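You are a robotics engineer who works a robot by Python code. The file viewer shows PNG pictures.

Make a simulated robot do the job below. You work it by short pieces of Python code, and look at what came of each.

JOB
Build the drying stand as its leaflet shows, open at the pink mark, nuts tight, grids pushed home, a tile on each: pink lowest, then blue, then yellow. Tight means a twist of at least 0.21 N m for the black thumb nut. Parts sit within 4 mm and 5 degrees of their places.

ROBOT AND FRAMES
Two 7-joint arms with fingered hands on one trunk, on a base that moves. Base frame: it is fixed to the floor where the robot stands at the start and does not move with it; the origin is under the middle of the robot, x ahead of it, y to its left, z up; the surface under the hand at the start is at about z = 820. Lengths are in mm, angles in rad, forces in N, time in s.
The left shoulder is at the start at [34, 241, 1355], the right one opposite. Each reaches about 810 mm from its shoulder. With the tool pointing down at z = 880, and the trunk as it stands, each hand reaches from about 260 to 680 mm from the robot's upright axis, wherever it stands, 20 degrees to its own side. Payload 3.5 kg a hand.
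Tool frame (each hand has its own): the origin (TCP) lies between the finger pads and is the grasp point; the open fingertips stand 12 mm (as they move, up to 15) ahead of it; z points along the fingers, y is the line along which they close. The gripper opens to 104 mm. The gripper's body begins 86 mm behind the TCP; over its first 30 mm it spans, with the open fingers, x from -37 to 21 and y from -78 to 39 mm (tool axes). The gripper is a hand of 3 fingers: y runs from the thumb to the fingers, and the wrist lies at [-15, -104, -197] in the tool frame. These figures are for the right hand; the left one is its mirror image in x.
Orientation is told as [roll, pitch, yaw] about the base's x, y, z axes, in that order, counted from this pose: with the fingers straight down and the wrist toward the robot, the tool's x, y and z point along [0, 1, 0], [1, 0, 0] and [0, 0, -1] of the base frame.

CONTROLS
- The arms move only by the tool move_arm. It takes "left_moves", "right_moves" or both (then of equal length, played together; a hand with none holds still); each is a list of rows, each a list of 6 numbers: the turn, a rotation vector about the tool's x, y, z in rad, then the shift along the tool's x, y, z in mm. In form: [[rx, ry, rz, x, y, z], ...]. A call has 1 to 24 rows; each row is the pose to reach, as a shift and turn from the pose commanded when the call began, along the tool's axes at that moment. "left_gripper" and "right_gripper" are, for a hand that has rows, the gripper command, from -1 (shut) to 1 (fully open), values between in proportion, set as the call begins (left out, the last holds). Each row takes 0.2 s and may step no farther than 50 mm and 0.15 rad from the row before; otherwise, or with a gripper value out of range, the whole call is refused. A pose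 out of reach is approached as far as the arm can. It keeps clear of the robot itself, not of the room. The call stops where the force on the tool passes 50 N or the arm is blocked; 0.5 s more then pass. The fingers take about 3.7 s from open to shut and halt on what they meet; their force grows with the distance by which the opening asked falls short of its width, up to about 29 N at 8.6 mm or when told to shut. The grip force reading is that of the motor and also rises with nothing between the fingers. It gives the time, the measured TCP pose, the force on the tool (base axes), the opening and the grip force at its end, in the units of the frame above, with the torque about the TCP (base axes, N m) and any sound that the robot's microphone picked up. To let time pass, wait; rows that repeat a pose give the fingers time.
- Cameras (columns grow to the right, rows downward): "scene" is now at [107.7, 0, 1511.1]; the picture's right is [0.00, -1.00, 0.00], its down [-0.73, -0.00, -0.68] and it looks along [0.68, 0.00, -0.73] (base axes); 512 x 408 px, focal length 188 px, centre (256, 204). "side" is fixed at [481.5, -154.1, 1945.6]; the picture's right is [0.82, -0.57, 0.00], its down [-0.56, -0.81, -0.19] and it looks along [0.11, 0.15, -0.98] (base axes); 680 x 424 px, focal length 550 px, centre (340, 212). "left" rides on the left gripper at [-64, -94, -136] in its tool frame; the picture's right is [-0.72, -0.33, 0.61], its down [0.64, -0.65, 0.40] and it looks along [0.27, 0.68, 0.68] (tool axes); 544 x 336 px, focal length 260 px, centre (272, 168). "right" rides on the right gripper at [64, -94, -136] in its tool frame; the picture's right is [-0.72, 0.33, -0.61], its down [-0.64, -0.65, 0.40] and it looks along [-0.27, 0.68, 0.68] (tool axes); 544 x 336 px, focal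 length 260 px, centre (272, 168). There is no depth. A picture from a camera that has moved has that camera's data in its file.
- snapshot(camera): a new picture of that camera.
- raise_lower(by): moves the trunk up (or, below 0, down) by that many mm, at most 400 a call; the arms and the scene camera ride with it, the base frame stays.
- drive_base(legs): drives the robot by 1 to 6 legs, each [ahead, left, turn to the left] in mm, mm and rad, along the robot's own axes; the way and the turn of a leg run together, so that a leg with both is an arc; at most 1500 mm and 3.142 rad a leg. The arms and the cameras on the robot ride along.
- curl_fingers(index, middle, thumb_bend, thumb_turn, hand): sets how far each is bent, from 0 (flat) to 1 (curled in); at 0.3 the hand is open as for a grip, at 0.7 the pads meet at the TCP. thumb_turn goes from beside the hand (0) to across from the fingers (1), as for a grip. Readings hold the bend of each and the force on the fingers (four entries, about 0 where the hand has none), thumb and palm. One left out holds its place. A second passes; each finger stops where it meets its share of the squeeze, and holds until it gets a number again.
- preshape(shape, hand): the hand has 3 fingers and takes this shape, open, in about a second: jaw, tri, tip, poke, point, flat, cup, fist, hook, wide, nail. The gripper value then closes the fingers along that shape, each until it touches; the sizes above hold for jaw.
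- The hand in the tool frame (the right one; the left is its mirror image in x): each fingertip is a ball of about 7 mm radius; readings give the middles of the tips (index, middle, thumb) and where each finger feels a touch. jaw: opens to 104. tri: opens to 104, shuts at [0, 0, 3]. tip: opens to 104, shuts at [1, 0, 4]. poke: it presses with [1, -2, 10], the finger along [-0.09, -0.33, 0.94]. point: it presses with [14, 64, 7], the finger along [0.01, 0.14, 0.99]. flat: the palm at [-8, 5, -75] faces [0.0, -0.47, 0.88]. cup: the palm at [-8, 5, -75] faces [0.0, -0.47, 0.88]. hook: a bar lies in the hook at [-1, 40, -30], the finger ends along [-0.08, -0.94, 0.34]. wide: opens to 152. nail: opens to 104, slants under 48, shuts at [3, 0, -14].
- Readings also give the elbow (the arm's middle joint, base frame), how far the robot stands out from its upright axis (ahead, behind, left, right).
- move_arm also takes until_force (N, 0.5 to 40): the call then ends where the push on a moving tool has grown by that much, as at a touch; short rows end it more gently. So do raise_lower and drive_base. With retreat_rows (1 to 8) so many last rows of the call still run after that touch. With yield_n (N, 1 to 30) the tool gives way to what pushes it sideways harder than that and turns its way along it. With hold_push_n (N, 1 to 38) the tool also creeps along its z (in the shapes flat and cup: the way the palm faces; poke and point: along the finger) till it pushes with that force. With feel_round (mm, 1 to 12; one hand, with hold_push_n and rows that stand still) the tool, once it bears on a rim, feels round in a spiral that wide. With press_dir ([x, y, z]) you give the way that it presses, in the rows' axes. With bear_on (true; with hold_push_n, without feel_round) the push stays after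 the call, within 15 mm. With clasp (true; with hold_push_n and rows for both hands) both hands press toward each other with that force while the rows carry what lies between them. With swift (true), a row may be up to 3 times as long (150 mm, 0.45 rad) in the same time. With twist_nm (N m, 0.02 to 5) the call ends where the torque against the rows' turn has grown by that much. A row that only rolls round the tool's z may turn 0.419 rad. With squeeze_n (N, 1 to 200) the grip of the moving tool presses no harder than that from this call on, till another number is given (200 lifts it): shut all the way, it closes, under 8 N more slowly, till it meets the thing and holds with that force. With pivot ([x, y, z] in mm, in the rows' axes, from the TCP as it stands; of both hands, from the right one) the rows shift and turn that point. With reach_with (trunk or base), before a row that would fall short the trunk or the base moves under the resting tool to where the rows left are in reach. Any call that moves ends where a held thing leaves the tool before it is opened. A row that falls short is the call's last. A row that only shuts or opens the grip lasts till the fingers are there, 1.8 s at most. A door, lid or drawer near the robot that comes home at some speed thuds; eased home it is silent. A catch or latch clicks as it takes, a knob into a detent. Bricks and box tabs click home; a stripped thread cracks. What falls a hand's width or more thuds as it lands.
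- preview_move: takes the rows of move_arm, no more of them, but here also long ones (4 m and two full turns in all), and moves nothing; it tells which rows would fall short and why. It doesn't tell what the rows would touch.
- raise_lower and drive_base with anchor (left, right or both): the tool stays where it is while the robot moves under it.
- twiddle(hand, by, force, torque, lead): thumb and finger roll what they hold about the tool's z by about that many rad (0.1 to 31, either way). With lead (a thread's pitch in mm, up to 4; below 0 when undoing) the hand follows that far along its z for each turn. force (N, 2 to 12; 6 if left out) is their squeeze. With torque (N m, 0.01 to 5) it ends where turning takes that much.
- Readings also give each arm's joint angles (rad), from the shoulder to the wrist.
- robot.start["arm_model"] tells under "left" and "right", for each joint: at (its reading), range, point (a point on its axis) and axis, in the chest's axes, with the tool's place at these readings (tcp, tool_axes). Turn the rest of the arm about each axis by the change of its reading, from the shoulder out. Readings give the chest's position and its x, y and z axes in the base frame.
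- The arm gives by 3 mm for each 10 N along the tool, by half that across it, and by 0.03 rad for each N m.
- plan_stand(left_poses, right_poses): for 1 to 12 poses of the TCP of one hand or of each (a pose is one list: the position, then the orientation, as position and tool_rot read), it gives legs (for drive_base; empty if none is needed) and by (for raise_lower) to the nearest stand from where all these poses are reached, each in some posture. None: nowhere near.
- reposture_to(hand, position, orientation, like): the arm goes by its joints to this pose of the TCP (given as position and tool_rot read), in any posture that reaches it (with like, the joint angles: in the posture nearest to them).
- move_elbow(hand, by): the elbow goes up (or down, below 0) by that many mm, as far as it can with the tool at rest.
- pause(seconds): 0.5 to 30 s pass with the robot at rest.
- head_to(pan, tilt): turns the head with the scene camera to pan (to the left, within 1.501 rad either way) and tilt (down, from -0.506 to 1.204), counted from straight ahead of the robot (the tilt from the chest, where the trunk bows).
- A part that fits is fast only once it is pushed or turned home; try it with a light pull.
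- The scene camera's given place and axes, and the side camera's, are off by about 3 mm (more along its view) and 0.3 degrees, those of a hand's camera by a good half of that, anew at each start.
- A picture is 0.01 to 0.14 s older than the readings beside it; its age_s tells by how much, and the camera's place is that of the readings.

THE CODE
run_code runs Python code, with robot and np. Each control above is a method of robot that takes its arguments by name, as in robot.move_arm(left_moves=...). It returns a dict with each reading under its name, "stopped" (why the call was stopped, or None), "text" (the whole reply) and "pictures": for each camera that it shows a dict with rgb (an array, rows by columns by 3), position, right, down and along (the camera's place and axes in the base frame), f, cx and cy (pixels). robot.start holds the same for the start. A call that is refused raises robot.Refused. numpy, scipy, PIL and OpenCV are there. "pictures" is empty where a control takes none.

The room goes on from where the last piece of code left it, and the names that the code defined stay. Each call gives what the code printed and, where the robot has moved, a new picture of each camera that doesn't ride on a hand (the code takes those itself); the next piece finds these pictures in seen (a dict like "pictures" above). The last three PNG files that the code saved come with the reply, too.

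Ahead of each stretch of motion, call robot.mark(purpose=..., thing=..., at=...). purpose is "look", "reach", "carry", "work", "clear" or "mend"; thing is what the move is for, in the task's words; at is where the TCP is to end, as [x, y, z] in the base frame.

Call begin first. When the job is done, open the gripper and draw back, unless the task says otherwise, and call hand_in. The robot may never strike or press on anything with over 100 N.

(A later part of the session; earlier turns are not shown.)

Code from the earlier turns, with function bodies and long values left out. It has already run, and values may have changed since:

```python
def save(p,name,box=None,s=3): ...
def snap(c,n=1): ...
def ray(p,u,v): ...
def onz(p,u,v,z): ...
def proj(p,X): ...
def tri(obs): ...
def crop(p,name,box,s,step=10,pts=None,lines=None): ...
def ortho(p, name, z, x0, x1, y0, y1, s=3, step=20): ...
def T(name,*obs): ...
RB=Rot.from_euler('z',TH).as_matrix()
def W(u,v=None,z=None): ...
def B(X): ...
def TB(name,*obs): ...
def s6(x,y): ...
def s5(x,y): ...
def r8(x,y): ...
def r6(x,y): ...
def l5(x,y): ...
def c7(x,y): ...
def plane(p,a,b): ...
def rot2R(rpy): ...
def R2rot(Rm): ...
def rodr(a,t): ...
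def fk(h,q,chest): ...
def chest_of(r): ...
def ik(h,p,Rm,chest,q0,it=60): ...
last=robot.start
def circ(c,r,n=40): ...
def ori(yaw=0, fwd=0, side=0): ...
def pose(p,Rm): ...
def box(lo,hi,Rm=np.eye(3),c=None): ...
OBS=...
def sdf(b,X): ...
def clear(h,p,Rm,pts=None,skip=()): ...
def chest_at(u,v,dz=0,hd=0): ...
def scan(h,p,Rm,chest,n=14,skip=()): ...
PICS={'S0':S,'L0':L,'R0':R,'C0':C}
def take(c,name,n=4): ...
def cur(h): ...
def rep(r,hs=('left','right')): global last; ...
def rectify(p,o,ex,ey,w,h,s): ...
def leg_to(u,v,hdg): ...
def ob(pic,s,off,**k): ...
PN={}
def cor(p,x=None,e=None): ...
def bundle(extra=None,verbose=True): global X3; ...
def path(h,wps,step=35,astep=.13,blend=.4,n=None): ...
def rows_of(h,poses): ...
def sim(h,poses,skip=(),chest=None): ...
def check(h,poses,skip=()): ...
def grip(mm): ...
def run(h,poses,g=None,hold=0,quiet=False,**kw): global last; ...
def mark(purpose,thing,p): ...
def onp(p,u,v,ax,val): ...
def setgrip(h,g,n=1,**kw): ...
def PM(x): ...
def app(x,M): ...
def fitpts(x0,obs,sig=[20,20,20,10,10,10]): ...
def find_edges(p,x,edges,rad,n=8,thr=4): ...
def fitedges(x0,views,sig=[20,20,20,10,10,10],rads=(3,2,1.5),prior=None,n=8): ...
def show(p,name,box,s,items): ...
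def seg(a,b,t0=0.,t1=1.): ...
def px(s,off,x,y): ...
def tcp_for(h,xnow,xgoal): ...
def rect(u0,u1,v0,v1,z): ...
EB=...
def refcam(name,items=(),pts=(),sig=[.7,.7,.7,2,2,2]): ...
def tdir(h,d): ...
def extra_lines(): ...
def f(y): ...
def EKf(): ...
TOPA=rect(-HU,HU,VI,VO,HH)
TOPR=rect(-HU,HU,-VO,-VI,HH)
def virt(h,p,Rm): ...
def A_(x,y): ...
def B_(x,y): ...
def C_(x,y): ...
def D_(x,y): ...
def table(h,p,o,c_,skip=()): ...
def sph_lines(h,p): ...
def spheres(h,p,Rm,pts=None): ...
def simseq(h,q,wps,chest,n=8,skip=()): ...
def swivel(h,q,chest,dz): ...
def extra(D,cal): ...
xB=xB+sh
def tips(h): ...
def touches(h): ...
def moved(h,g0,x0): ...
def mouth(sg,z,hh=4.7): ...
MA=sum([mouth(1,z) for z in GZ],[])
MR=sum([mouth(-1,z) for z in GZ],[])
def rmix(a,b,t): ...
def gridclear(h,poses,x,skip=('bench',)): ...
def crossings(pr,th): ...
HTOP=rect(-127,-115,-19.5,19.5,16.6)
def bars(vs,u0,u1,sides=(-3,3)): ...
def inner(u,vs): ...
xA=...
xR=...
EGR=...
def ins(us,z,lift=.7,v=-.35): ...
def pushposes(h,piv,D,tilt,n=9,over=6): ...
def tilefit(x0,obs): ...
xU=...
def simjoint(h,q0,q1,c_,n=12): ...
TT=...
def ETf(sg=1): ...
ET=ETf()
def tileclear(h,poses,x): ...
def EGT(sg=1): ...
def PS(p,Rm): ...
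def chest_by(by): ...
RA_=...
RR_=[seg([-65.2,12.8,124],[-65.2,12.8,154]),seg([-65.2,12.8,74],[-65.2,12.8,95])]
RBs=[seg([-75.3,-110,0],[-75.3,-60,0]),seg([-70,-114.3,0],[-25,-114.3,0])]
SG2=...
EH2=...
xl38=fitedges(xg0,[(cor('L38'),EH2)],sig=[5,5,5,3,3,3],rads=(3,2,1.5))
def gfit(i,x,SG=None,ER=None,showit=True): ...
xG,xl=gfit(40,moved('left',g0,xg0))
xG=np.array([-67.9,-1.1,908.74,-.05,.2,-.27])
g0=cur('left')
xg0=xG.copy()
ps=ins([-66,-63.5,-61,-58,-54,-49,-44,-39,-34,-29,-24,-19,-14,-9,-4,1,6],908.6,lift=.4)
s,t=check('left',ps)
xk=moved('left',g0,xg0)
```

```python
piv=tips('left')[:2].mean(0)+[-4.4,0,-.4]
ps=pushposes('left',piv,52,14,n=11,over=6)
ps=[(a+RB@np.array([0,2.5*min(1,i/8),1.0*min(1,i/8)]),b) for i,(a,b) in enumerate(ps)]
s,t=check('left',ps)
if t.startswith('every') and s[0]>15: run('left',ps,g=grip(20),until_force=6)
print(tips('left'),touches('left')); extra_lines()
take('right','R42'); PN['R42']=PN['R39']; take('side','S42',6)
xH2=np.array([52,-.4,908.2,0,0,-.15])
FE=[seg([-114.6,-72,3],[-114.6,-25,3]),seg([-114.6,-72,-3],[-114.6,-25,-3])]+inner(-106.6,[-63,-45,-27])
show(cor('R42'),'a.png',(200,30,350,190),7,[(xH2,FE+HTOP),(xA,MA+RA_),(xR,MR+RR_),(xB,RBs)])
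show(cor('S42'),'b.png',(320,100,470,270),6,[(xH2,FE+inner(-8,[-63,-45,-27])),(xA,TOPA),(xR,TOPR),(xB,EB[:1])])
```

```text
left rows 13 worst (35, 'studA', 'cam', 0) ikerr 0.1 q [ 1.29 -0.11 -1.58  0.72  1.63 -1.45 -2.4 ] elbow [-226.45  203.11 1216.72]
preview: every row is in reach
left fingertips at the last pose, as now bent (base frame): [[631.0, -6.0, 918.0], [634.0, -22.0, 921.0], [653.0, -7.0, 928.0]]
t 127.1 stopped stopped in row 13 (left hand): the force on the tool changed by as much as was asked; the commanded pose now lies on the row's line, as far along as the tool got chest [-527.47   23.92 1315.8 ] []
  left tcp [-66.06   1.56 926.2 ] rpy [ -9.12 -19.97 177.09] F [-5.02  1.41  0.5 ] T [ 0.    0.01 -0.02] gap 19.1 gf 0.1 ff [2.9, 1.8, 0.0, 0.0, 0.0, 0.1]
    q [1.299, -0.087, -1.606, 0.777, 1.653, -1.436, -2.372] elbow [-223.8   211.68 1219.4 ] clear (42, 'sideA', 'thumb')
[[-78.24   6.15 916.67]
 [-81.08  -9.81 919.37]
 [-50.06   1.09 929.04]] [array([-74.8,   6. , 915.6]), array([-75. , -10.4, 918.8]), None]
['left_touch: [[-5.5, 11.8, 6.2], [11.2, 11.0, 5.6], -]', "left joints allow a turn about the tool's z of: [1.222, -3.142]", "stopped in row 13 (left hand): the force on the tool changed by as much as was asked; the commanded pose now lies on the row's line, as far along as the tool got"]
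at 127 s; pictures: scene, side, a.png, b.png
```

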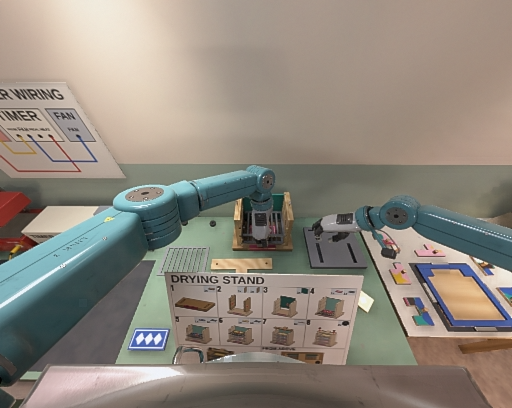

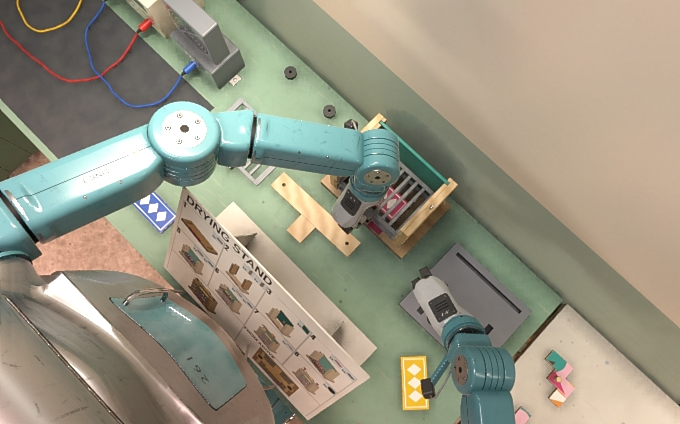

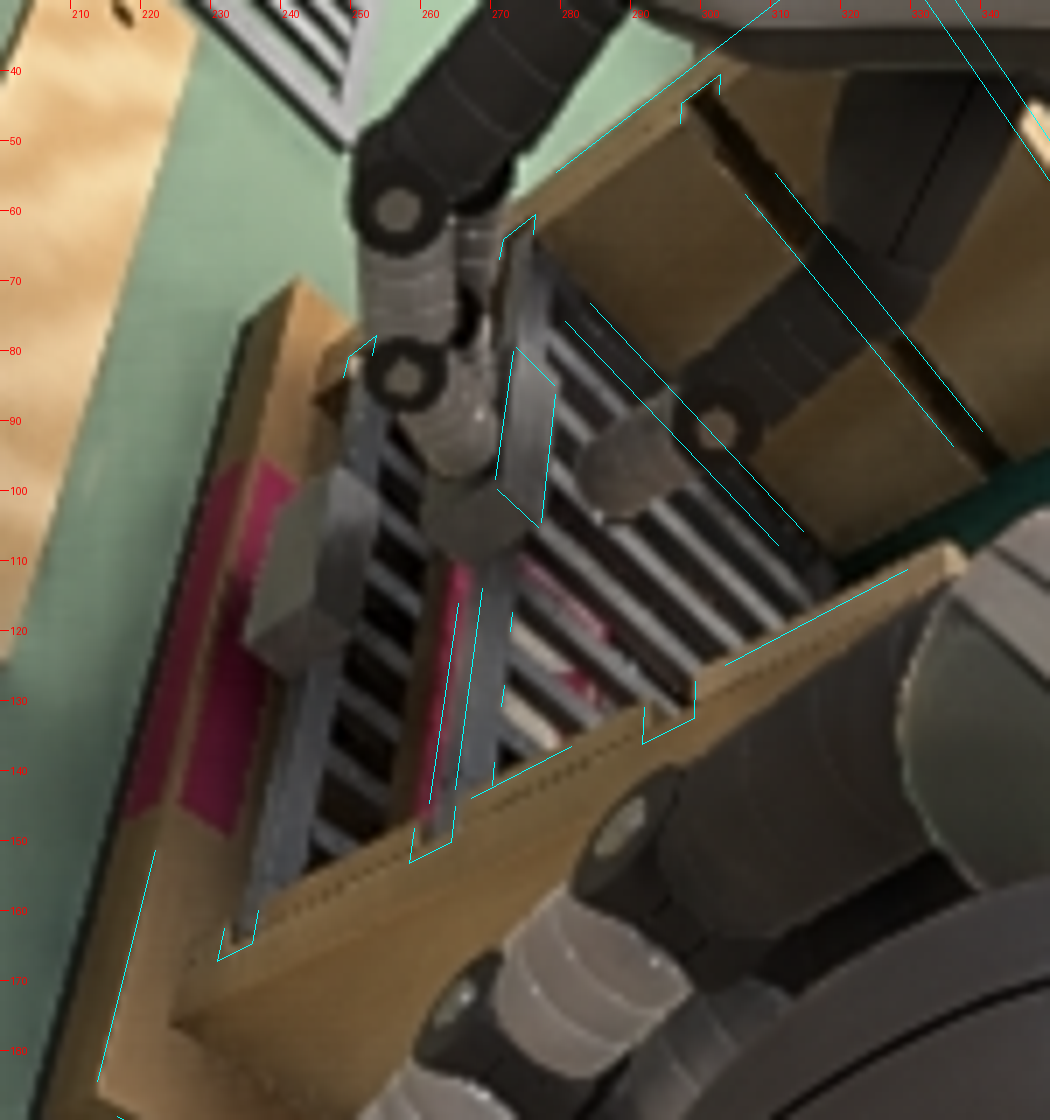

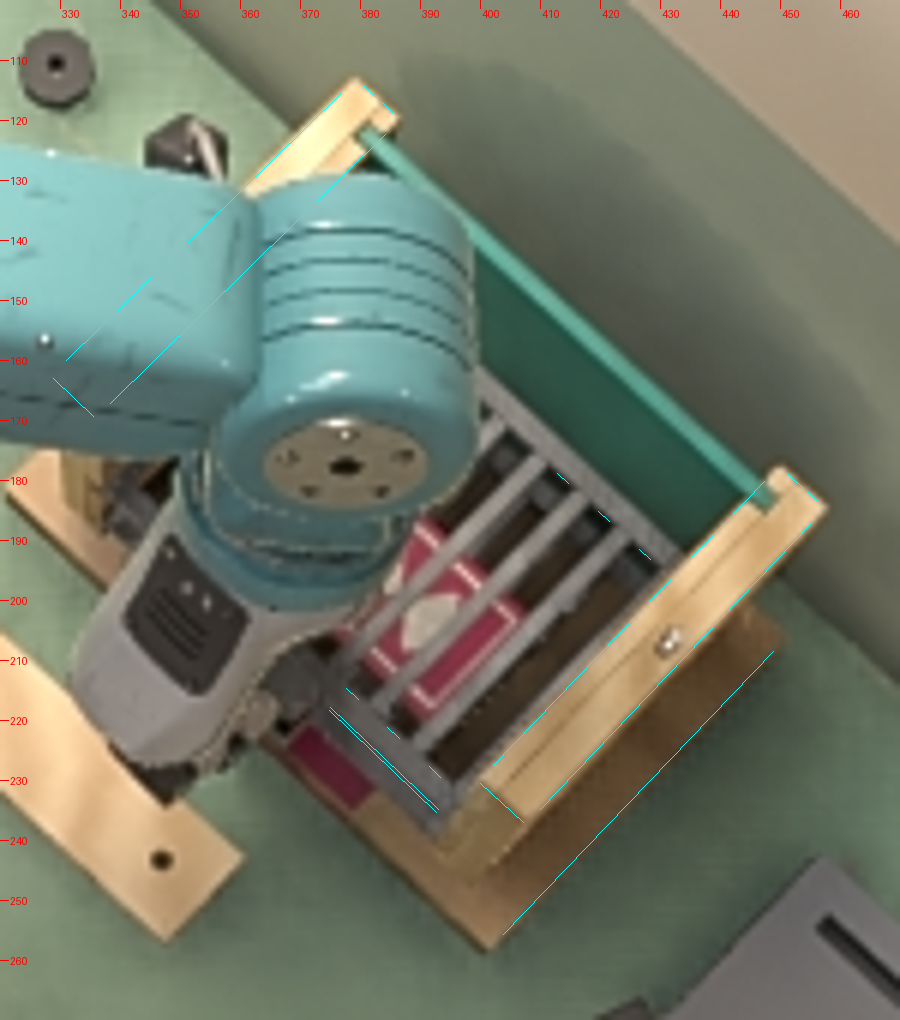

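```python
OBS['grid2']=box([-62.6,-83,905],[52,83,911.5]); OBS['hand1']=box([-75,-20,857],[-63,20,877])
OBS['grids']=box([-184,205,820],[-55,372,840])
print(xU,np.array(TT).round(1))
xU=fitedges(xU,[(cor('S42'),rect(-25,25,-50,50,0))],sig=[10,10,.1,.05,.05,5])
p,Rm=cur('left'); p=B(p)
oT=ori(xU[5],.8)
ps=path('left',[(p+[-4.5,0,2],Rm),(p+[-6,0,32],Rm),((-160,110,995),ori(-168,10,-6)),((-190,300,975),ori(-105,0)),((-270,345,920),ori(-45,0)),((xU[0]+2,xU[1],868),oT)],step=45,astep=.145)
s,t=check('left',ps)
q=np.array(last['left_joint angles']); c_=chest_of(last)
for P_,R_ in ps:
    q,e,pts=ik('left',P_,R_,c_,q); print(B(P_).round(),q.round(2),round(e),B(pts[3]).round(),clear('left',P_,R_,pts))
```

```text
[-352.14  324.25  830.81    0.      0.      0.05] [[[-22.5 -50.    0. ]
  [ 22.5 -50.    0. ]]

 [[ 25.  -45.    0. ]
  [ 25.   45.    0. ]]

 [[ 22.5  50.    0. ]
  [-22.5  50.    0. ]]

 [[-25.   45.    0. ]
  [-25.  -45.    0. ]]]
edge fit [-349.87  327.71  830.81    0.      0.     -0.59] sd [0.44 0.4  0.1  0.05 0.05 0.88] n 19 rms 0.91
left rows 25 worst (41, 'sideA', 'thumb', 1) ikerr 0.1 q [ 0.66  1.4  -1.99  2.38 -0.55 -1.07  1.92] elbow [-473.95  557.08 1243.89]
preview: left hand would fall short: row 13 (row 13: joint 3, 7 at its end (1 is at the shoulder); short by 5.0 mm and 1.292 rad; another posture of the arm reaches the last pose; with reach_with the robot looks for a place from which the rows are in reach)
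left fingertips at the last pose, as now bent (base frame): [[311.0, 251.0, 864.0], [308.0, 267.0, 865.0], [278.0, 250.0, 865.0]]
[-71.   2. 946.] [ 1.33 -0.05 -1.6   0.89  1.66 -1.46 -2.3 ] 0 [-221.  223. 1227.] (46, 'sideA', 'thumb')
[-94.  28. 967.] [ 1.35  0.11 -1.57  1.13  1.7  -1.48 -2.15] 0 [-216.  269. 1232.] (41, 'sideA', 'thumb')
[-121.   62.  979.] [ 1.35  0.26 -1.55  1.34  1.75 -1.5  -2.03] 0 [-221.  315. 1233.] (51, 'sideA', 'thumb')
[-146.   97.  989.] [ 1.33  0.41 -1.53  1.51  1.8  -1.49 -1.92] 0 [-232.  359. 1233.] (67, 'leaflet', 'h3')
[-162.  130.  992.] [ 1.31  0.55 -1.51  1.62  1.83 -1.47 -1.82] 0 [-249.  398. 1233.] (55, 'leaflet', 'h3')
[-167.  156.  990.] [ 1.29  0.65 -1.49  1.67  1.85 -1.42 -1.75] 0 [-265.  425. 1232.] (54, 'leaflet', 'h3')
[-171.  181.  988.] [ 1.27  0.75 -1.48  1.71  1.87 -1.38 -1.68] 0 [-282.  449. 1233.] (54, 'leaflet', 'h3')
[-175.  205.  985.] [ 1.24  0.84 -1.47  1.74  1.89 -1.33 -1.62] 0 [-301.  471. 1234.] (54, 'leaflet', 'h3')
[-179.  230.  982.] [ 1.22  0.93 -1.46  1.76  1.91 -1.28 -1.56] 0 [-321.  490. 1237.] (54, 'leaflet', 'h3')
[-184.  253.  979.] [ 1.19  1.02 -1.45  1.79  1.93 -1.22 -1.51] 0 [-342.  507. 1241.] (57, 'leaflet', 'h3')
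[-189.  272.  975.] [ 1.16  1.11 -1.45  1.81  1.94 -1.16 -1.45] 0 [-363.  522. 1246.] (62, 'leaflet', 'h3')
[-196.  289.  970.] [ 1.13  1.19 -1.45  1.85  1.95 -1.07 -1.38] 0 [-384.  534. 1251.] (69, 'leaflet', 'h3')
[-205.  302.  965.] [ 1.09  1.26 -1.45  1.89  1.94 -0.97 -1.31] 0 [-405.  544. 1257.] (76, 'leaflet', 'h3')
[-214.  313.  958.] [ 1.05  1.34 -1.47  1.94  1.92 -0.86 -1.22] 0 [-425.  552. 1265.] (82, 'leaflet', 'h3')
[-225.  320.  951.] [ 1.02  1.41 -1.49  2.    1.87 -0.73 -1.1 ] 0 [-443.  557. 1272.] (85, 'leaflet', 'h3')
[-236.  326.  943.] [ 0.98  1.47 -1.53  2.06  1.79 -0.6  -0.96] 0 [-460.  562. 1280.] (89, 'leaflet', 'h3')
[-247.  332.  936.] [ 0.94  1.52 -1.56  2.12  1.65 -0.47 -0.76] 0 [-474.  564. 1287.] (93, 'leaflet', 'h3')
[-258.  337.  928.] [ 0.9   1.56 -1.6   2.17  1.4  -0.35 -0.45] 0 [-485.  566. 1293.] (97, 'leaflet', 'h3')
[-271.  340.  920.] [ 0.87  1.59 -1.65  2.22  0.91 -0.28  0.09] 0 [-493.  567. 1297.] (99, 'leaflet', 'h3')
[-284.  340.  911.] [ 0.85  1.6  -1.73  2.27  0.29 -0.3   0.77] 0 [-498.  567. 1298.] (99, 'leaflet', 'h3')
[-297.  339.  902.] [ 0.84  1.59 -1.83  2.32 -0.12 -0.43  1.24] 0 [-498.  567. 1294.] (97, 'leaflet', 'h3')
[-312.  336.  892.] [ 0.81  1.56 -1.9   2.35 -0.35 -0.6   1.52] 0 [-494.  566. 1286.] (94, 'leaflet', 'h3')
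[-326.  333.  882.] [ 0.75  1.51 -1.95  2.37 -0.46 -0.78  1.71] 0 [-487.  564. 1272.] (91, 'leaflet', 'h3')
[-341.  329.  873.] [ 0.69  1.44 -1.98  2.38 -0.53 -0.97  1.86] 0 [-478.  560. 1254.] (88, 'leaflet', 'h2')
[-348.  328.  868.] [ 0.66  1.4  -1.99  2.38 -0.55 -1.07  1.92] 0 [-474.  557. 1244.] (86, 'leaflet', 'h2')
at 127 s; pictures: scene, side
```

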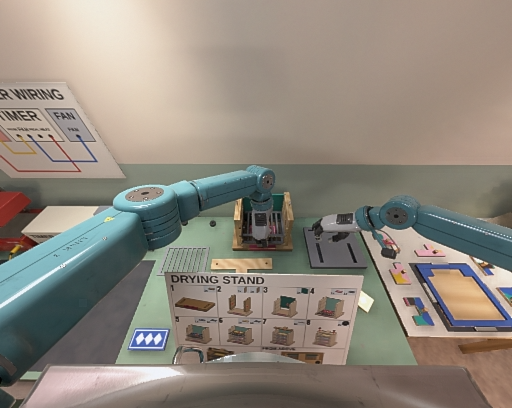

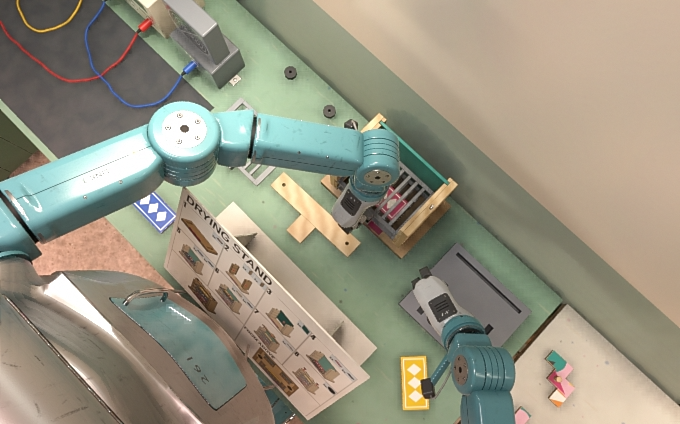

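```python
xU=np.array([-352.14,324.25,829.7,0,0,.05])
xU=fitedges(xU,[(cor('S39'),TT),(cor('L35'),[TT[0],TT[3],TT[1]])],sig=[10,10,.1,.05,.05,5])
oT=ori(xU[5],.8)
def trace(h,ps,every=2):
    q=np.array(last[h+'_joint angles']); c_=chest_of(last); Q=[]
    for i,(P_,R_) in enumerate(ps):
        q,e,pts=ik(h,P_,R_,c_,q); Q.append(q)
        if every and i%every==0: print(B(P_).round(),q.round(2),round(e),B(pts[3]).round(),clear(h,P_,R_,pts))
    Q=np.array(Q); print('min',Q.min(0),'max',Q.max(0),'maxstep',np.abs(np.diff(Q,axis=0)).max(0)); return Q
for mid in ([((-150,110,1005),ori(-160,6,-4)),((-160,290,1000),ori(-90,-10)),((-235,345,935),ori(-30,-14,-4))],
            [((-150,110,1005),ori(-160,6,-4)),((-160,290,1000),ori(-90,-10)),((-235,345,935),ori(-30,-14,8))],
            [((-150,110,1005),ori(-160,6,-4)),((-170,290,990),ori(-95,-12)),((-250,345,930),ori(-38,-20,0))]):
    ps=path('left',[(p+[-4.5,0,2],Rm),(p+[-6,0,32],Rm)]+mid+[((xU[0]+2,xU[1],868),oT)],step=45,astep=.148)
    s,t=check('left',ps); trace('left',ps,0)
```

```text
edge fit [-350.64  327.54  829.88   -0.01   -0.02   -1.16] sd [0.48 0.21 0.24 0.05 0.06 0.65] n 38 rms 0.9
left rows 25 worst (41, 'sideA', 'thumb', 1) ikerr 0.1 q [ 0.57  1.41 -1.9   2.38 -0.55 -1.05  1.9 ] elbow [-478.93  557.6  1243.82]
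preview: left hand would fall short: row 13 (row 13: joint 3, 7 at its end (1 is at the shoulder); short by 10.0 mm and 1.274 rad; another posture of the arm reaches the last pose; with reach_with the robot looks for a place from which the rows are in reach)
left fingertips at the last pose, as now bent (base frame): [[310.0, 251.0, 864.0], [307.0, 267.0, 865.0], [278.0, 250.0, 865.0]]
min [ 0.57 -0.05 -1.9   0.89 -0.55 -1.53 -2.3 ] max [ 1.35  1.55 -1.42  2.39  2.01 -0.51  1.9 ] maxstep [0.12 0.15 0.09 0.2  0.57 0.24 0.56]
left rows 25 worst (41, 'sideA', 'thumb', 1) ikerr 0.1 q [ 0.54  1.41 -1.86  2.38 -0.55 -1.05  1.89] elbow [-480.57  557.68 1243.5 ]
preview: left hand would fall short: row 13 (row 13: joint 3, 7 at its end (1 is at the shoulder); short by 10.0 mm and 1.274 rad; another posture of the arm reaches the last pose; with reach_with the robot looks for a place from which the rows are in reach)
left fingertips at the last pose, as now bent (base frame): [[310.0, 251.0, 864.0], [307.0, 267.0, 865.0], [278.0, 250.0, 865.0]]
min [ 0.54 -0.05 -1.86  0.89 -0.55 -1.53 -2.3 ] max [ 1.35  1.49 -1.43  2.4   2.   -0.75  1.89] maxstep [0.14 0.15 0.08 0.21 0.43 0.14 0.4 ]
left rows 25 worst (41, 'sideA', 'thumb', 1) ikerr 0.1 q [ 0.57  1.41 -1.9   2.38 -0.55 -1.05  1.9 ] elbow [-478.88  557.59 1243.83]
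preview: left hand would fall short: row 13 (row 13: joint 3, 7 at its end (1 is at the shoulder); short by 7.0 mm and 1.257 rad; another posture of the arm reaches the last pose; with reach_with the robot looks for a place from which the rows are in reach)
left fingertips at the last pose, as now bent (base frame): [[310.0, 251.0, 864.0], [307.0, 267.0, 865.0], [278.0, 250.0, 865.0]]
min [ 0.57 -0.05 -1.9   0.89 -0.55 -1.53 -2.3 ] max [ 1.35  1.54 -1.44  2.39  2.03 -0.54  1.9 ] maxstep [0.11 0.15 0.07 0.21 0.53 0.22 0.52]
at 127 s; pictures: scene, side
```

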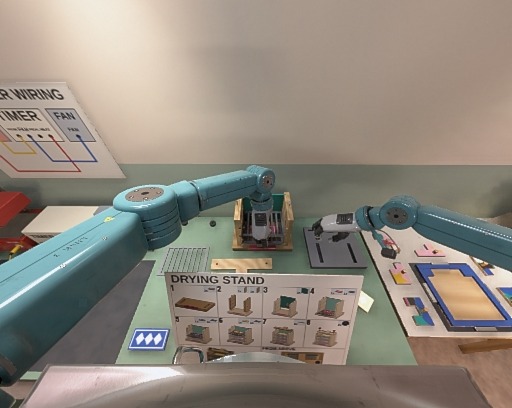

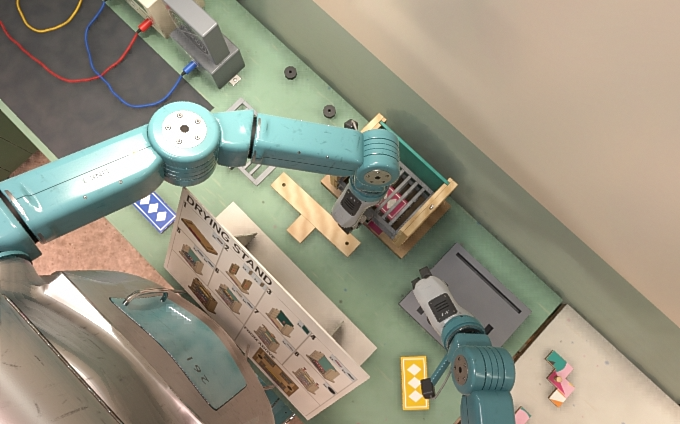

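```python
ps=path('left',[(p+[-4.5,0,2],Rm),(p+[-6,0,30],Rm),((-120,70,990),ori(-170,12,-6))],step=30,astep=.14,blend=.35)
ps=[(W(p+[-3.5,0,4]),Rm)]+ps
print([B(a[0]).round() for a in ps])
s,t=check('left',ps)
mark('clear','grid 2',[-120,70,990])
if t.startswith('every') and s[0]>20: run('left',ps)
ps=path('left',[((-155,130,1005),ori(-155,5,-3)),((-160,290,1000),ori(-90,-10)),((-235,345,935),ori(-30,-14,8)),((xU[0]+2,xU[1]-2,866),oT)],step=45,astep=.148)
s,t=check('left',ps); Q=trace('left',ps,0)
if t.startswith('every') and s[0]>20 and not last['stopped']:
    mark('reach','blue tile',[xU[0]+2,xU[1]-2,832]); run('left',ps,g=grip(66))
    take('left','L43'); show(cor('L43'),'a.png',(0,0,544,336),2,[(xU,ET+TT)])
```

```text
[array([-70.,   2., 930.]), array([-71.,   2., 936.]), array([-75.,   6., 958.]), array([-88.,  24., 967.]), array([-101.,   43.,  976.]), array([-114.,   61.,  985.]), array([-120.,   70.,  990.])]
left rows 7 worst (41, 'sideA', 'thumb', 3) ikerr 0.1 q [ 1.35  0.28 -1.52  1.32  1.8  -1.53 -1.99] elbow [-220.86  320.74 1235.66]
preview: every row is in reach
left fingertips at the last pose, as now bent (base frame): [[553.0, 44.0, 982.0], [559.0, 30.0, 985.0], [584.0, 52.0, 990.0]]
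t 128.9 stopped None chest [-527.11   24.66 1316.9 ] []
  left tcp [-118.65   72.38  989.6 ] rpy [  -5.91  -12.04 -169.8 ] F [-0.31  0.47 -0.3 ] T [ 0.01 -0.04  0.01] gap 19.4 gf 0.1 ff [0.0, 0.0, 0.0, 0.0, 0.0, 0.0]
    q [1.349, 0.286, -1.518, 1.321, 1.794, -1.527, -1.991] elbow [-222.3   320.17 1238.1 ] clear (56, 'sideA', 'thumb')
left rows 22 worst (63, 'sideA', 'thumb', 0) ikerr 0.1 q [ 0.52  1.39 -1.86  2.38 -0.55 -1.06  1.89] elbow [-478.64  557.11 1240.07]
preview: every row is in reach
left fingertips at the last pose, as now bent (base frame): [[311.0, 247.0, 862.0], [308.0, 263.0, 862.0], [277.0, 247.0, 863.0]]
min [ 0.52  0.34 -1.86  1.38 -0.55 -1.53 -1.93] max [ 1.34  1.48 -1.43  2.39  2.   -0.76  1.89] maxstep [0.15 0.12 0.07 0.11 0.44 0.15 0.41]
t 133.8 stopped None chest [-527.02   24.64 1317.  ] []
  left tcp [-348.39  323.43  867.1 ] rpy [-0.02 -0.97 -0.94] F [-0.88 -0.33 -0.6 ] T [-0.04 -0.02  0.02] gap 64.0 gf 0.0 ff [0.0, 0.0, 0.0, 0.0, 0.0, 0.0]
    q [0.515, 1.388, -1.85, 2.379, -0.553, -1.068, 1.897] elbow [-479.12  556.52 1239.7 ] clear (82, 'leaflet', 'h2')
at 134 s; pictures: scene, side, a.png
```

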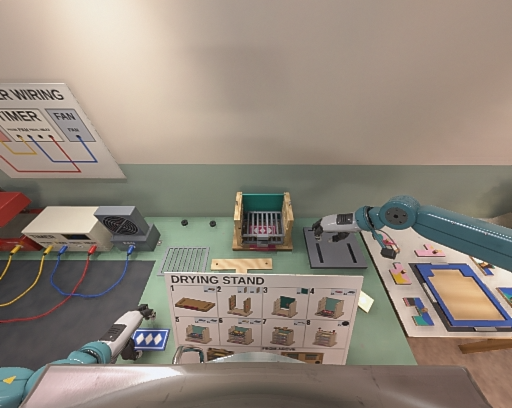

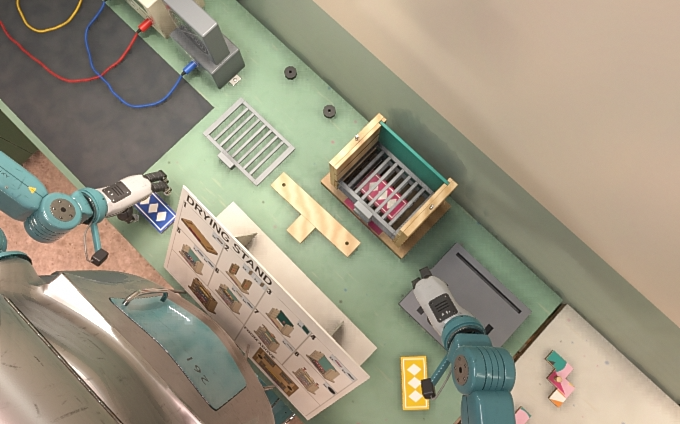

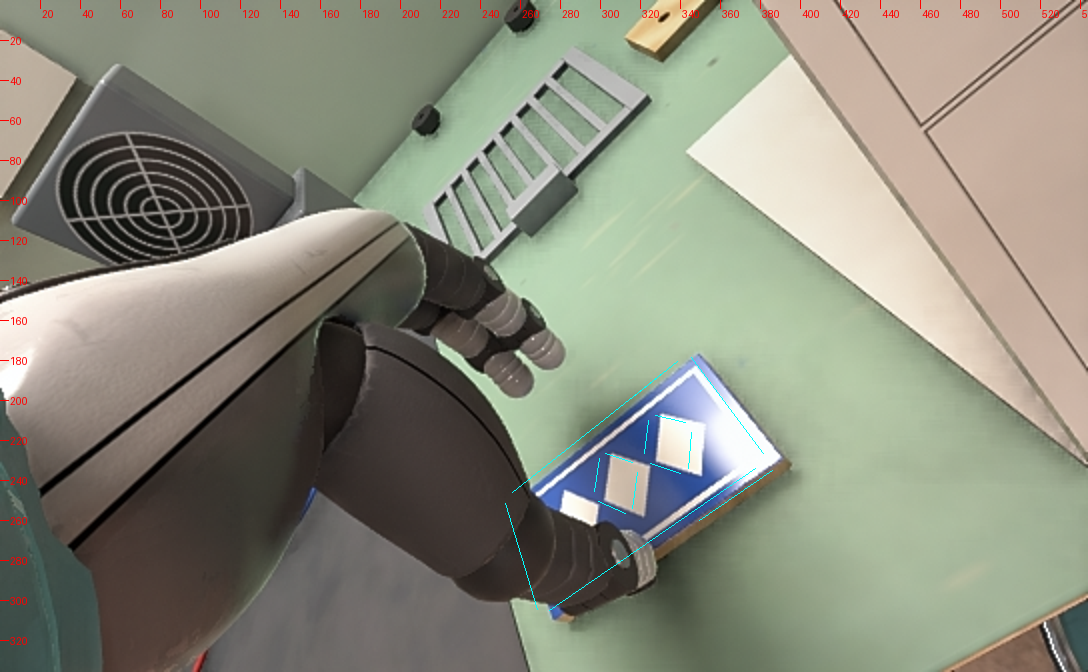

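```python
pL=cor('L43')
xU=tilefit([-352,324,829.7,0,0,0],[(pL,[25,-50,0],px(2,(0,0),699,353)),(pL,[0,0,0],px(2,(0,0),627,485)),(pL,[0,-25,0],px(2,(0,0),680,445)),(pL,[-25,-50,-9.6],px(2,(0,0),791,468))])
xU=fitedges(xU,[(pL,ET)],sig=[20,20,2,.05,.05,10])
show(pL,'a.png',(240,150,420,330),5,[(xU,ET+TT)])
print(tips('left'))
```

```text
pts fit [-353.19  324.57  828.24   -0.     -0.     -0.73] sd [0.46 0.2  0.81 0.05 0.05 0.31] res [-0.3  0.5 -0.2 -0.3 -0.2 -0.2  0.5  0. ]
edge fit [-353.07  324.18  828.42    0.      0.01   -0.58] sd [0.22 0.13 0.39 0.05 0.05 0.2 ] n 80 rms 0.19
[[-307.92  316.87  863.39]
 [-308.55  333.68  863.87]
 [-390.01  324.41  863.09]]
at 134 s; pictures: a.png
```

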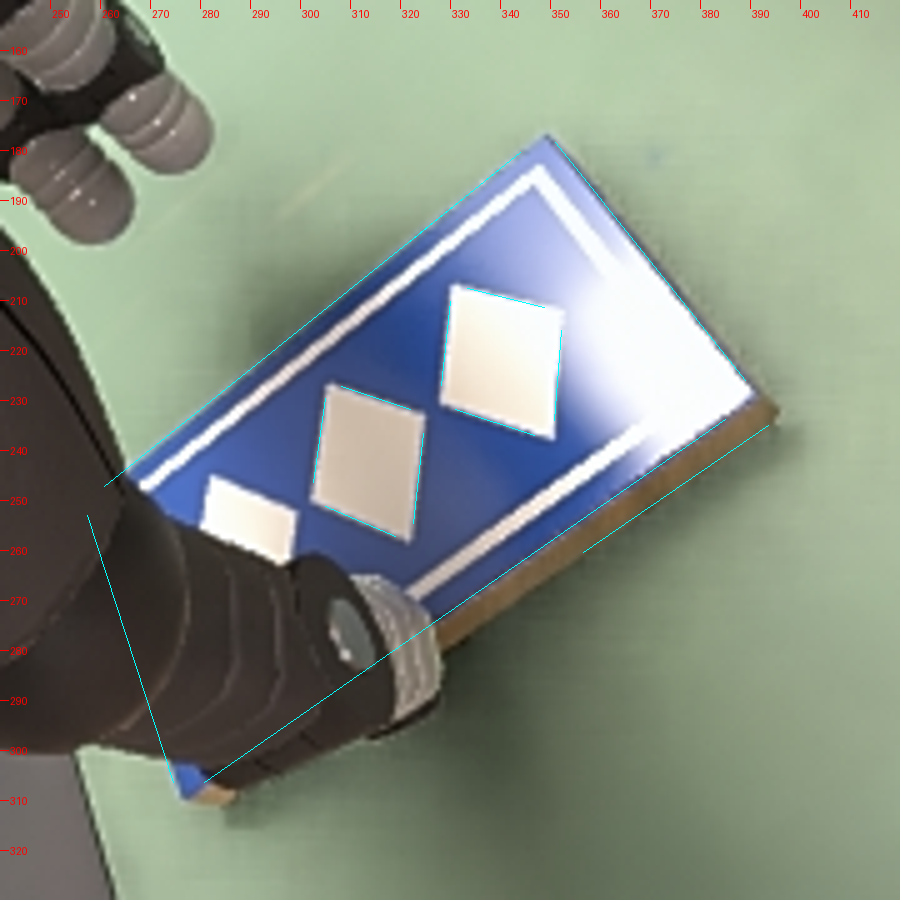

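```python
oT=ori(-.6,.8)
run('left',[(W(np.array([u,324,z])),oT) for u,z in[(-351,858),(-352.2,847),(-352.2,839),(-352.2,835),(-352.2,832.5),(-352.2,831),(-352.2,829.8)]],until_force=3)
print(tips('left'),touches('left'))
take('left','L44'); xU2=fitedges(xU,[(cor('L44'),ET)],sig=[20,20,2,.05,.05,10])
show(cor('L44'),'a.png',(200,110,420,330),4,[(xU2,ET+TT)])
```

```text
t 136.2 stopped stopped in row 7 (left hand): the force on the tool changed by as much as was asked; the commanded pose now lies on the row's line, as far along as the tool got chest [-527.13   24.57 1316.9 ] []
  left tcp [-353.9   323.92  831.5 ] rpy [ 0.04 -0.8  -1.05] F [-0.84  0.37  1.2 ] T [-0.03 -0.03 -0.02] gap 64.0 gf 0.0 ff [0.0, 0.0, 0.0, 0.1, 0.6, 0.1]
    q [0.469, 1.304, -1.847, 2.253, -0.6, -1.052, 1.958] elbow [-468.6   549.94 1217.1 ] clear (64, 'bench', 'thumb')
[[-313.45  317.28  827.66]
 [-314.05  334.09  828.17]
 [-395.53  324.99  827.62]] [None, None, array([-400.2,  320.2,  820.2])]
edge fit [-352.7   325.01  829.18    0.01    0.02   -0.73] sd [0.22 0.12 0.3  0.05 0.05 0.2 ] n 80 rms 0.2
at 136 s; pictures: scene, side, a.png
```

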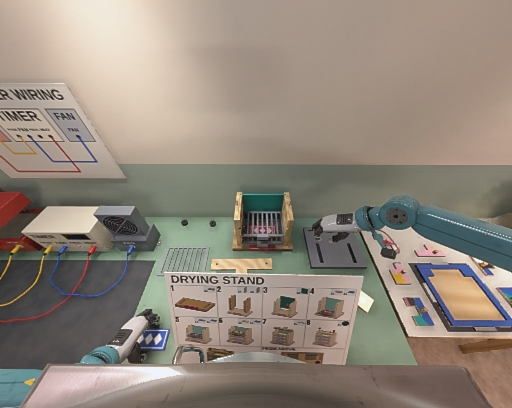

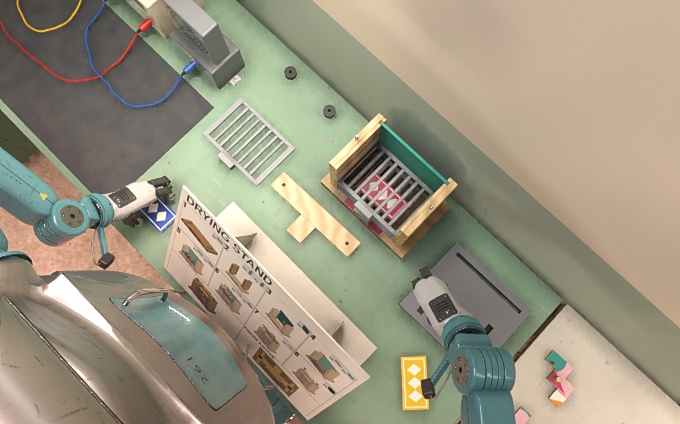

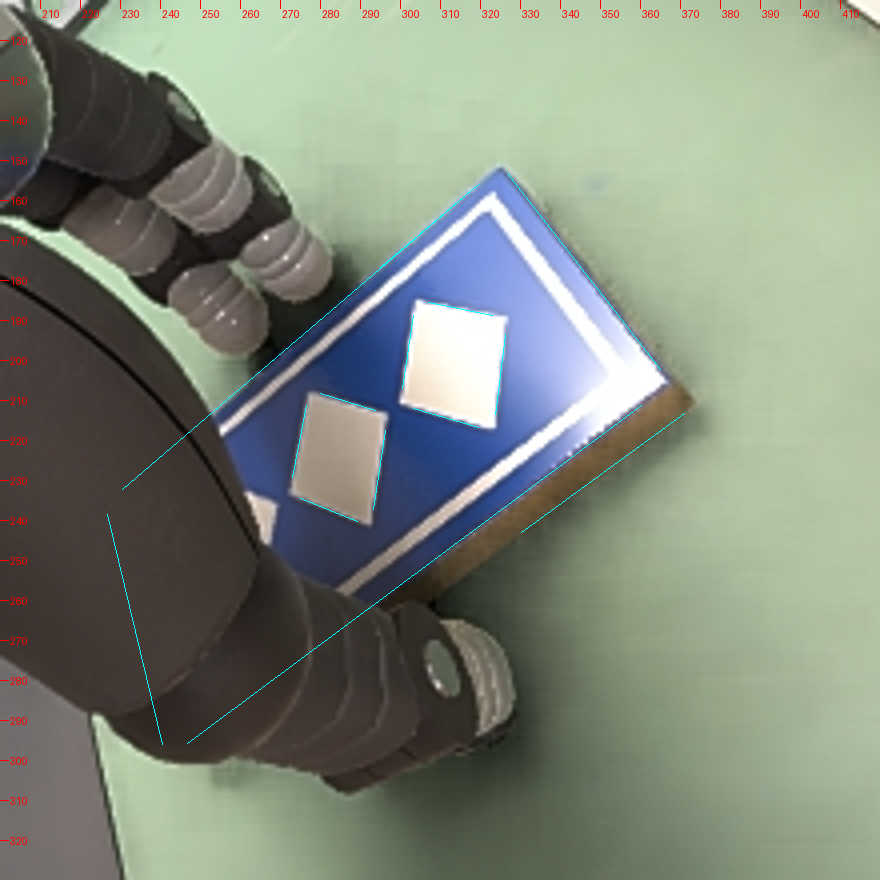

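```python
p,Rm=cur('left'); p=B(p)
run('left',[(W(p+[1.5,0,0]),Rm)],g=-1,hold=6,squeeze_n=10,hold_push_n=5)
print(tips('left'),touches('left'))
take('left','L45'); xU2=fitedges(xU2,[(cor('L45'),ET)],sig=[20,20,2,3,3,10])
show(cor('L45'),'a.png',(200,110,420,330),4,[(xU2,ET+TT)])
p,Rm=cur('left'); p=B(p); g0=cur('left')
oP=ori(-.5,1.2)
ps=[(W(p+[0,0,5]),Rm)]+path('left',[(p+[0,0,45],Rm),((-235,324,897),oP),((-125,318,1000),oP),((-60,190,1062),oP),((-18,0,1062),oP),((-12,0,1000),oP),((-11,0,936),oP)],step=40)
s,t=check('left',ps); trace('left',ps,3); tileclear('left',ps[1:],xU2)
```

```text
t 138.1 stopped None chest [-527.41   24.21 1316.9 ] []
  left tcp [-352.33  324.12  831.8 ] rpy [-0.17 -0.28 -0.6 ] F [-1.45 -1.14  5.7 ] T [-0.    0.04 -0.07] gap 44.0 gf 9.8 ff [6.5, 4.4, 0.1, 0.0, 12.5, 0.1]
    q [0.473, 1.306, -1.843, 2.253, -0.581, -1.047, 1.955] elbow [-468.6   549.94 1217.1 ] clear (65, 'bench', 'thumb')
[[-324.77  317.42  827.26]
 [-324.2   334.61  827.71]
 [-385.72  323.95  828.73]] [array([-329.2,  318.1,  826.6]), array([-329.1,  334.1,  826.3]), array([-380.9,  323.7,  827.1])]
edge fit [-352.6   323.31  828.92    0.34    1.18   -0.81] sd [0.26 0.15 0.38 0.39 0.45 0.26] n 80 rms 0.15
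left rows 22 worst (21, 'leaflet', 'cam', 7) ikerr 0.0 q [ 1.18  0.09 -1.57  1.3   0.49 -1.24  1.39] elbow [-234.2   265.21 1185.76]
preview: every row is in reach
left fingertips at the last pose, as now bent (base frame): [[716.0, -5.0, 932.0], [714.0, 12.0, 932.0], [656.0, -10.0, 932.0]]
[-352.  324.  837.] [ 0.48  1.32 -1.84  2.27 -0.58 -1.05  1.95] 0 [-473.  550. 1219.] (70, 'bench', 'thumb')
[-297.  324.  886.] [ 0.64  1.4  -1.75  2.39 -0.29 -1.01  1.75] 0 [-469.  557. 1247.] (74, 'leaflet', 'cam')
[-195.  322.  934.] [ 0.91  1.34 -1.6   2.32  0.19 -0.98  1.46] 0 [-436.  552. 1252.] (24, 'leaflet', 'cam')
[-117.  294. 1008.] [ 1.16  1.19 -1.47  2.23  0.59 -1.13  1.24] 0 [-383.  534. 1256.] (62, 'leaflet', 'cam')
[ -68.  201. 1053.] [ 1.29  0.84 -1.42  2.09  0.7  -1.38  1.28] 0 [-296.  470. 1247.] (128, 'leaflet', 'cam')
[ -38.   91. 1062.] [ 1.35  0.45 -1.43  1.83  0.68 -1.49  1.34] 0 [-234.  372. 1242.] (100, 'wall', 'h3')
[ -15.   -0. 1031.] [ 1.33  0.14 -1.48  1.48  0.62 -1.43  1.36] 0 [-218.  279. 1229.] (77, 'wall', 'h3')
[-11.   0. 936.] [ 1.18  0.09 -1.57  1.3   0.49 -1.24  1.39] 0 [-234.  265. 1186.] (29, 'back', 'h3')
min [ 0.48  0.09 -1.84  1.3  -0.58 -1.5   1.24] max [ 1.37  1.42 -1.42  2.42  0.7  -0.97  1.95] maxstep [0.09 0.13 0.06 0.13 0.17 0.09 0.1 ]
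tile clear (13.8, 'back', 19)
at 138 s; pictures: scene, side, a.png
```

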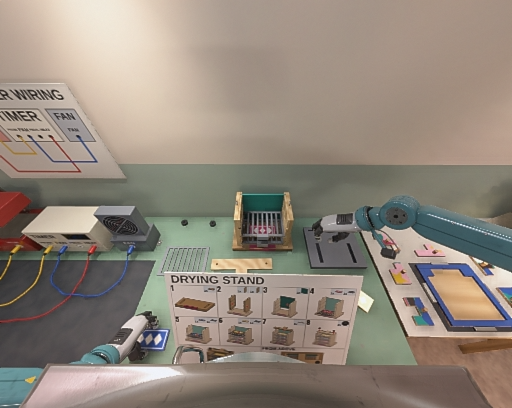

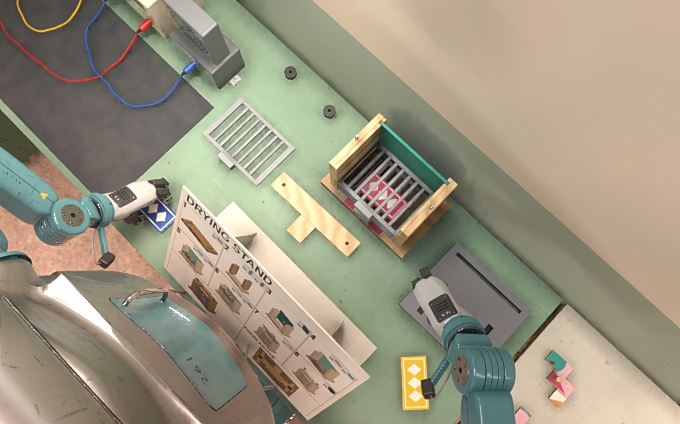

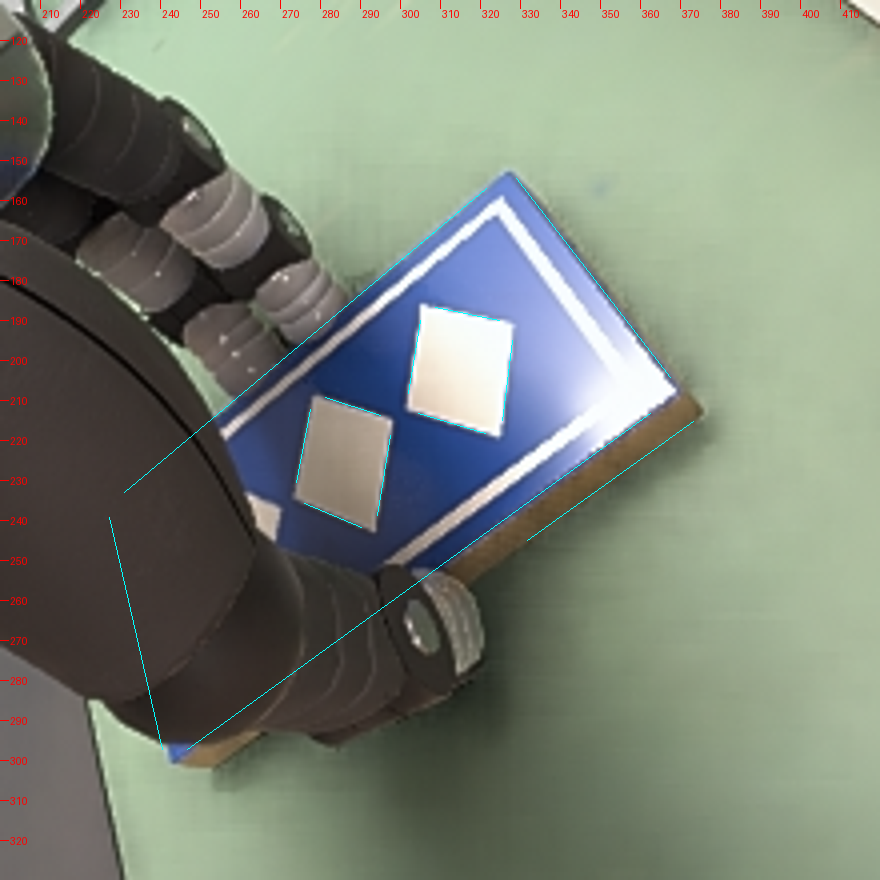

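```python
mark('carry','blue tile',[-12,0,923])
run('left',ps); print(touches('left'))
def tilecheck(i,h,x,xh):
    n=h[0].upper()+str(i); take(h,n); sg=1 if h=='left' else -1
    EG=[np.array(e)*[1,sg,1] for e in EGT()[:1]+EGT()[3:]]
    xt=fitedges(x,[(cor(n),ETf(sg))],sig=[10,10,1,2,2,5],rads=(4,3,2,1.5))
    xg=fitedges(xh,[(cor(n),EG)],sig=[5,5,.5,.2,.2,2],rads=(4,3,2,1.5))
    print('kin',x,'tile rel',xt[:3]-xg[:3]+xh[:3],xt[3:5],xt[5]-xg[5]+xh[5])
    show(cor(n),'a.png',(200,90,480,336) if sg>0 else (64,90,344,336),4,[(xg,EG),(xt,ETf(sg))]); return xt,xg
xt,xg=tilecheck(46,'left',moved('left',g0,xU2),xH2)
```

```text
t 142.9 stopped None chest [-527.13   24.57 1317.  ] []
  left tcp [-11.64  -1.62 936.6 ] rpy [ 0.09 -1.55 -0.88] F [ 0.82 -0.47  0.2 ] T [ 0.01 -0.03  0.02] gap 43.4 gf 10.1 ff [6.0, 3.7, 0.0, 0.1, 9.5, 0.1]
    q [1.182, 0.098, -1.578, 1.306, 0.483, -1.236, 1.398] elbow [-230.57  262.68 1184.1 ] clear (30, 'back', 'h3')
[array([ 11.6,  -8.3, 933.3]), array([ 11.6,   8.9, 933.3]), array([-38.8,  -0.5, 932.8])]
edge fit [-13.26  -0.13 932.73   0.9    0.15  -0.65] sd [0.26 0.14 0.36 0.39 0.45 0.25] n 80 rms 0.11
edge fit [ 51.92   0.54 907.75   0.04  -0.01  -0.21] sd [0.57 0.13 0.6  0.19 0.2  0.14] n 64 rms 0.39
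kin [-11.85  -2.41 933.72   0.62  -0.08  -1.09] tile rel [-13.18  -1.07 933.18] [0.9  0.15] -0.5898365583120377
at 143 s; pictures: scene, side, a.png
```

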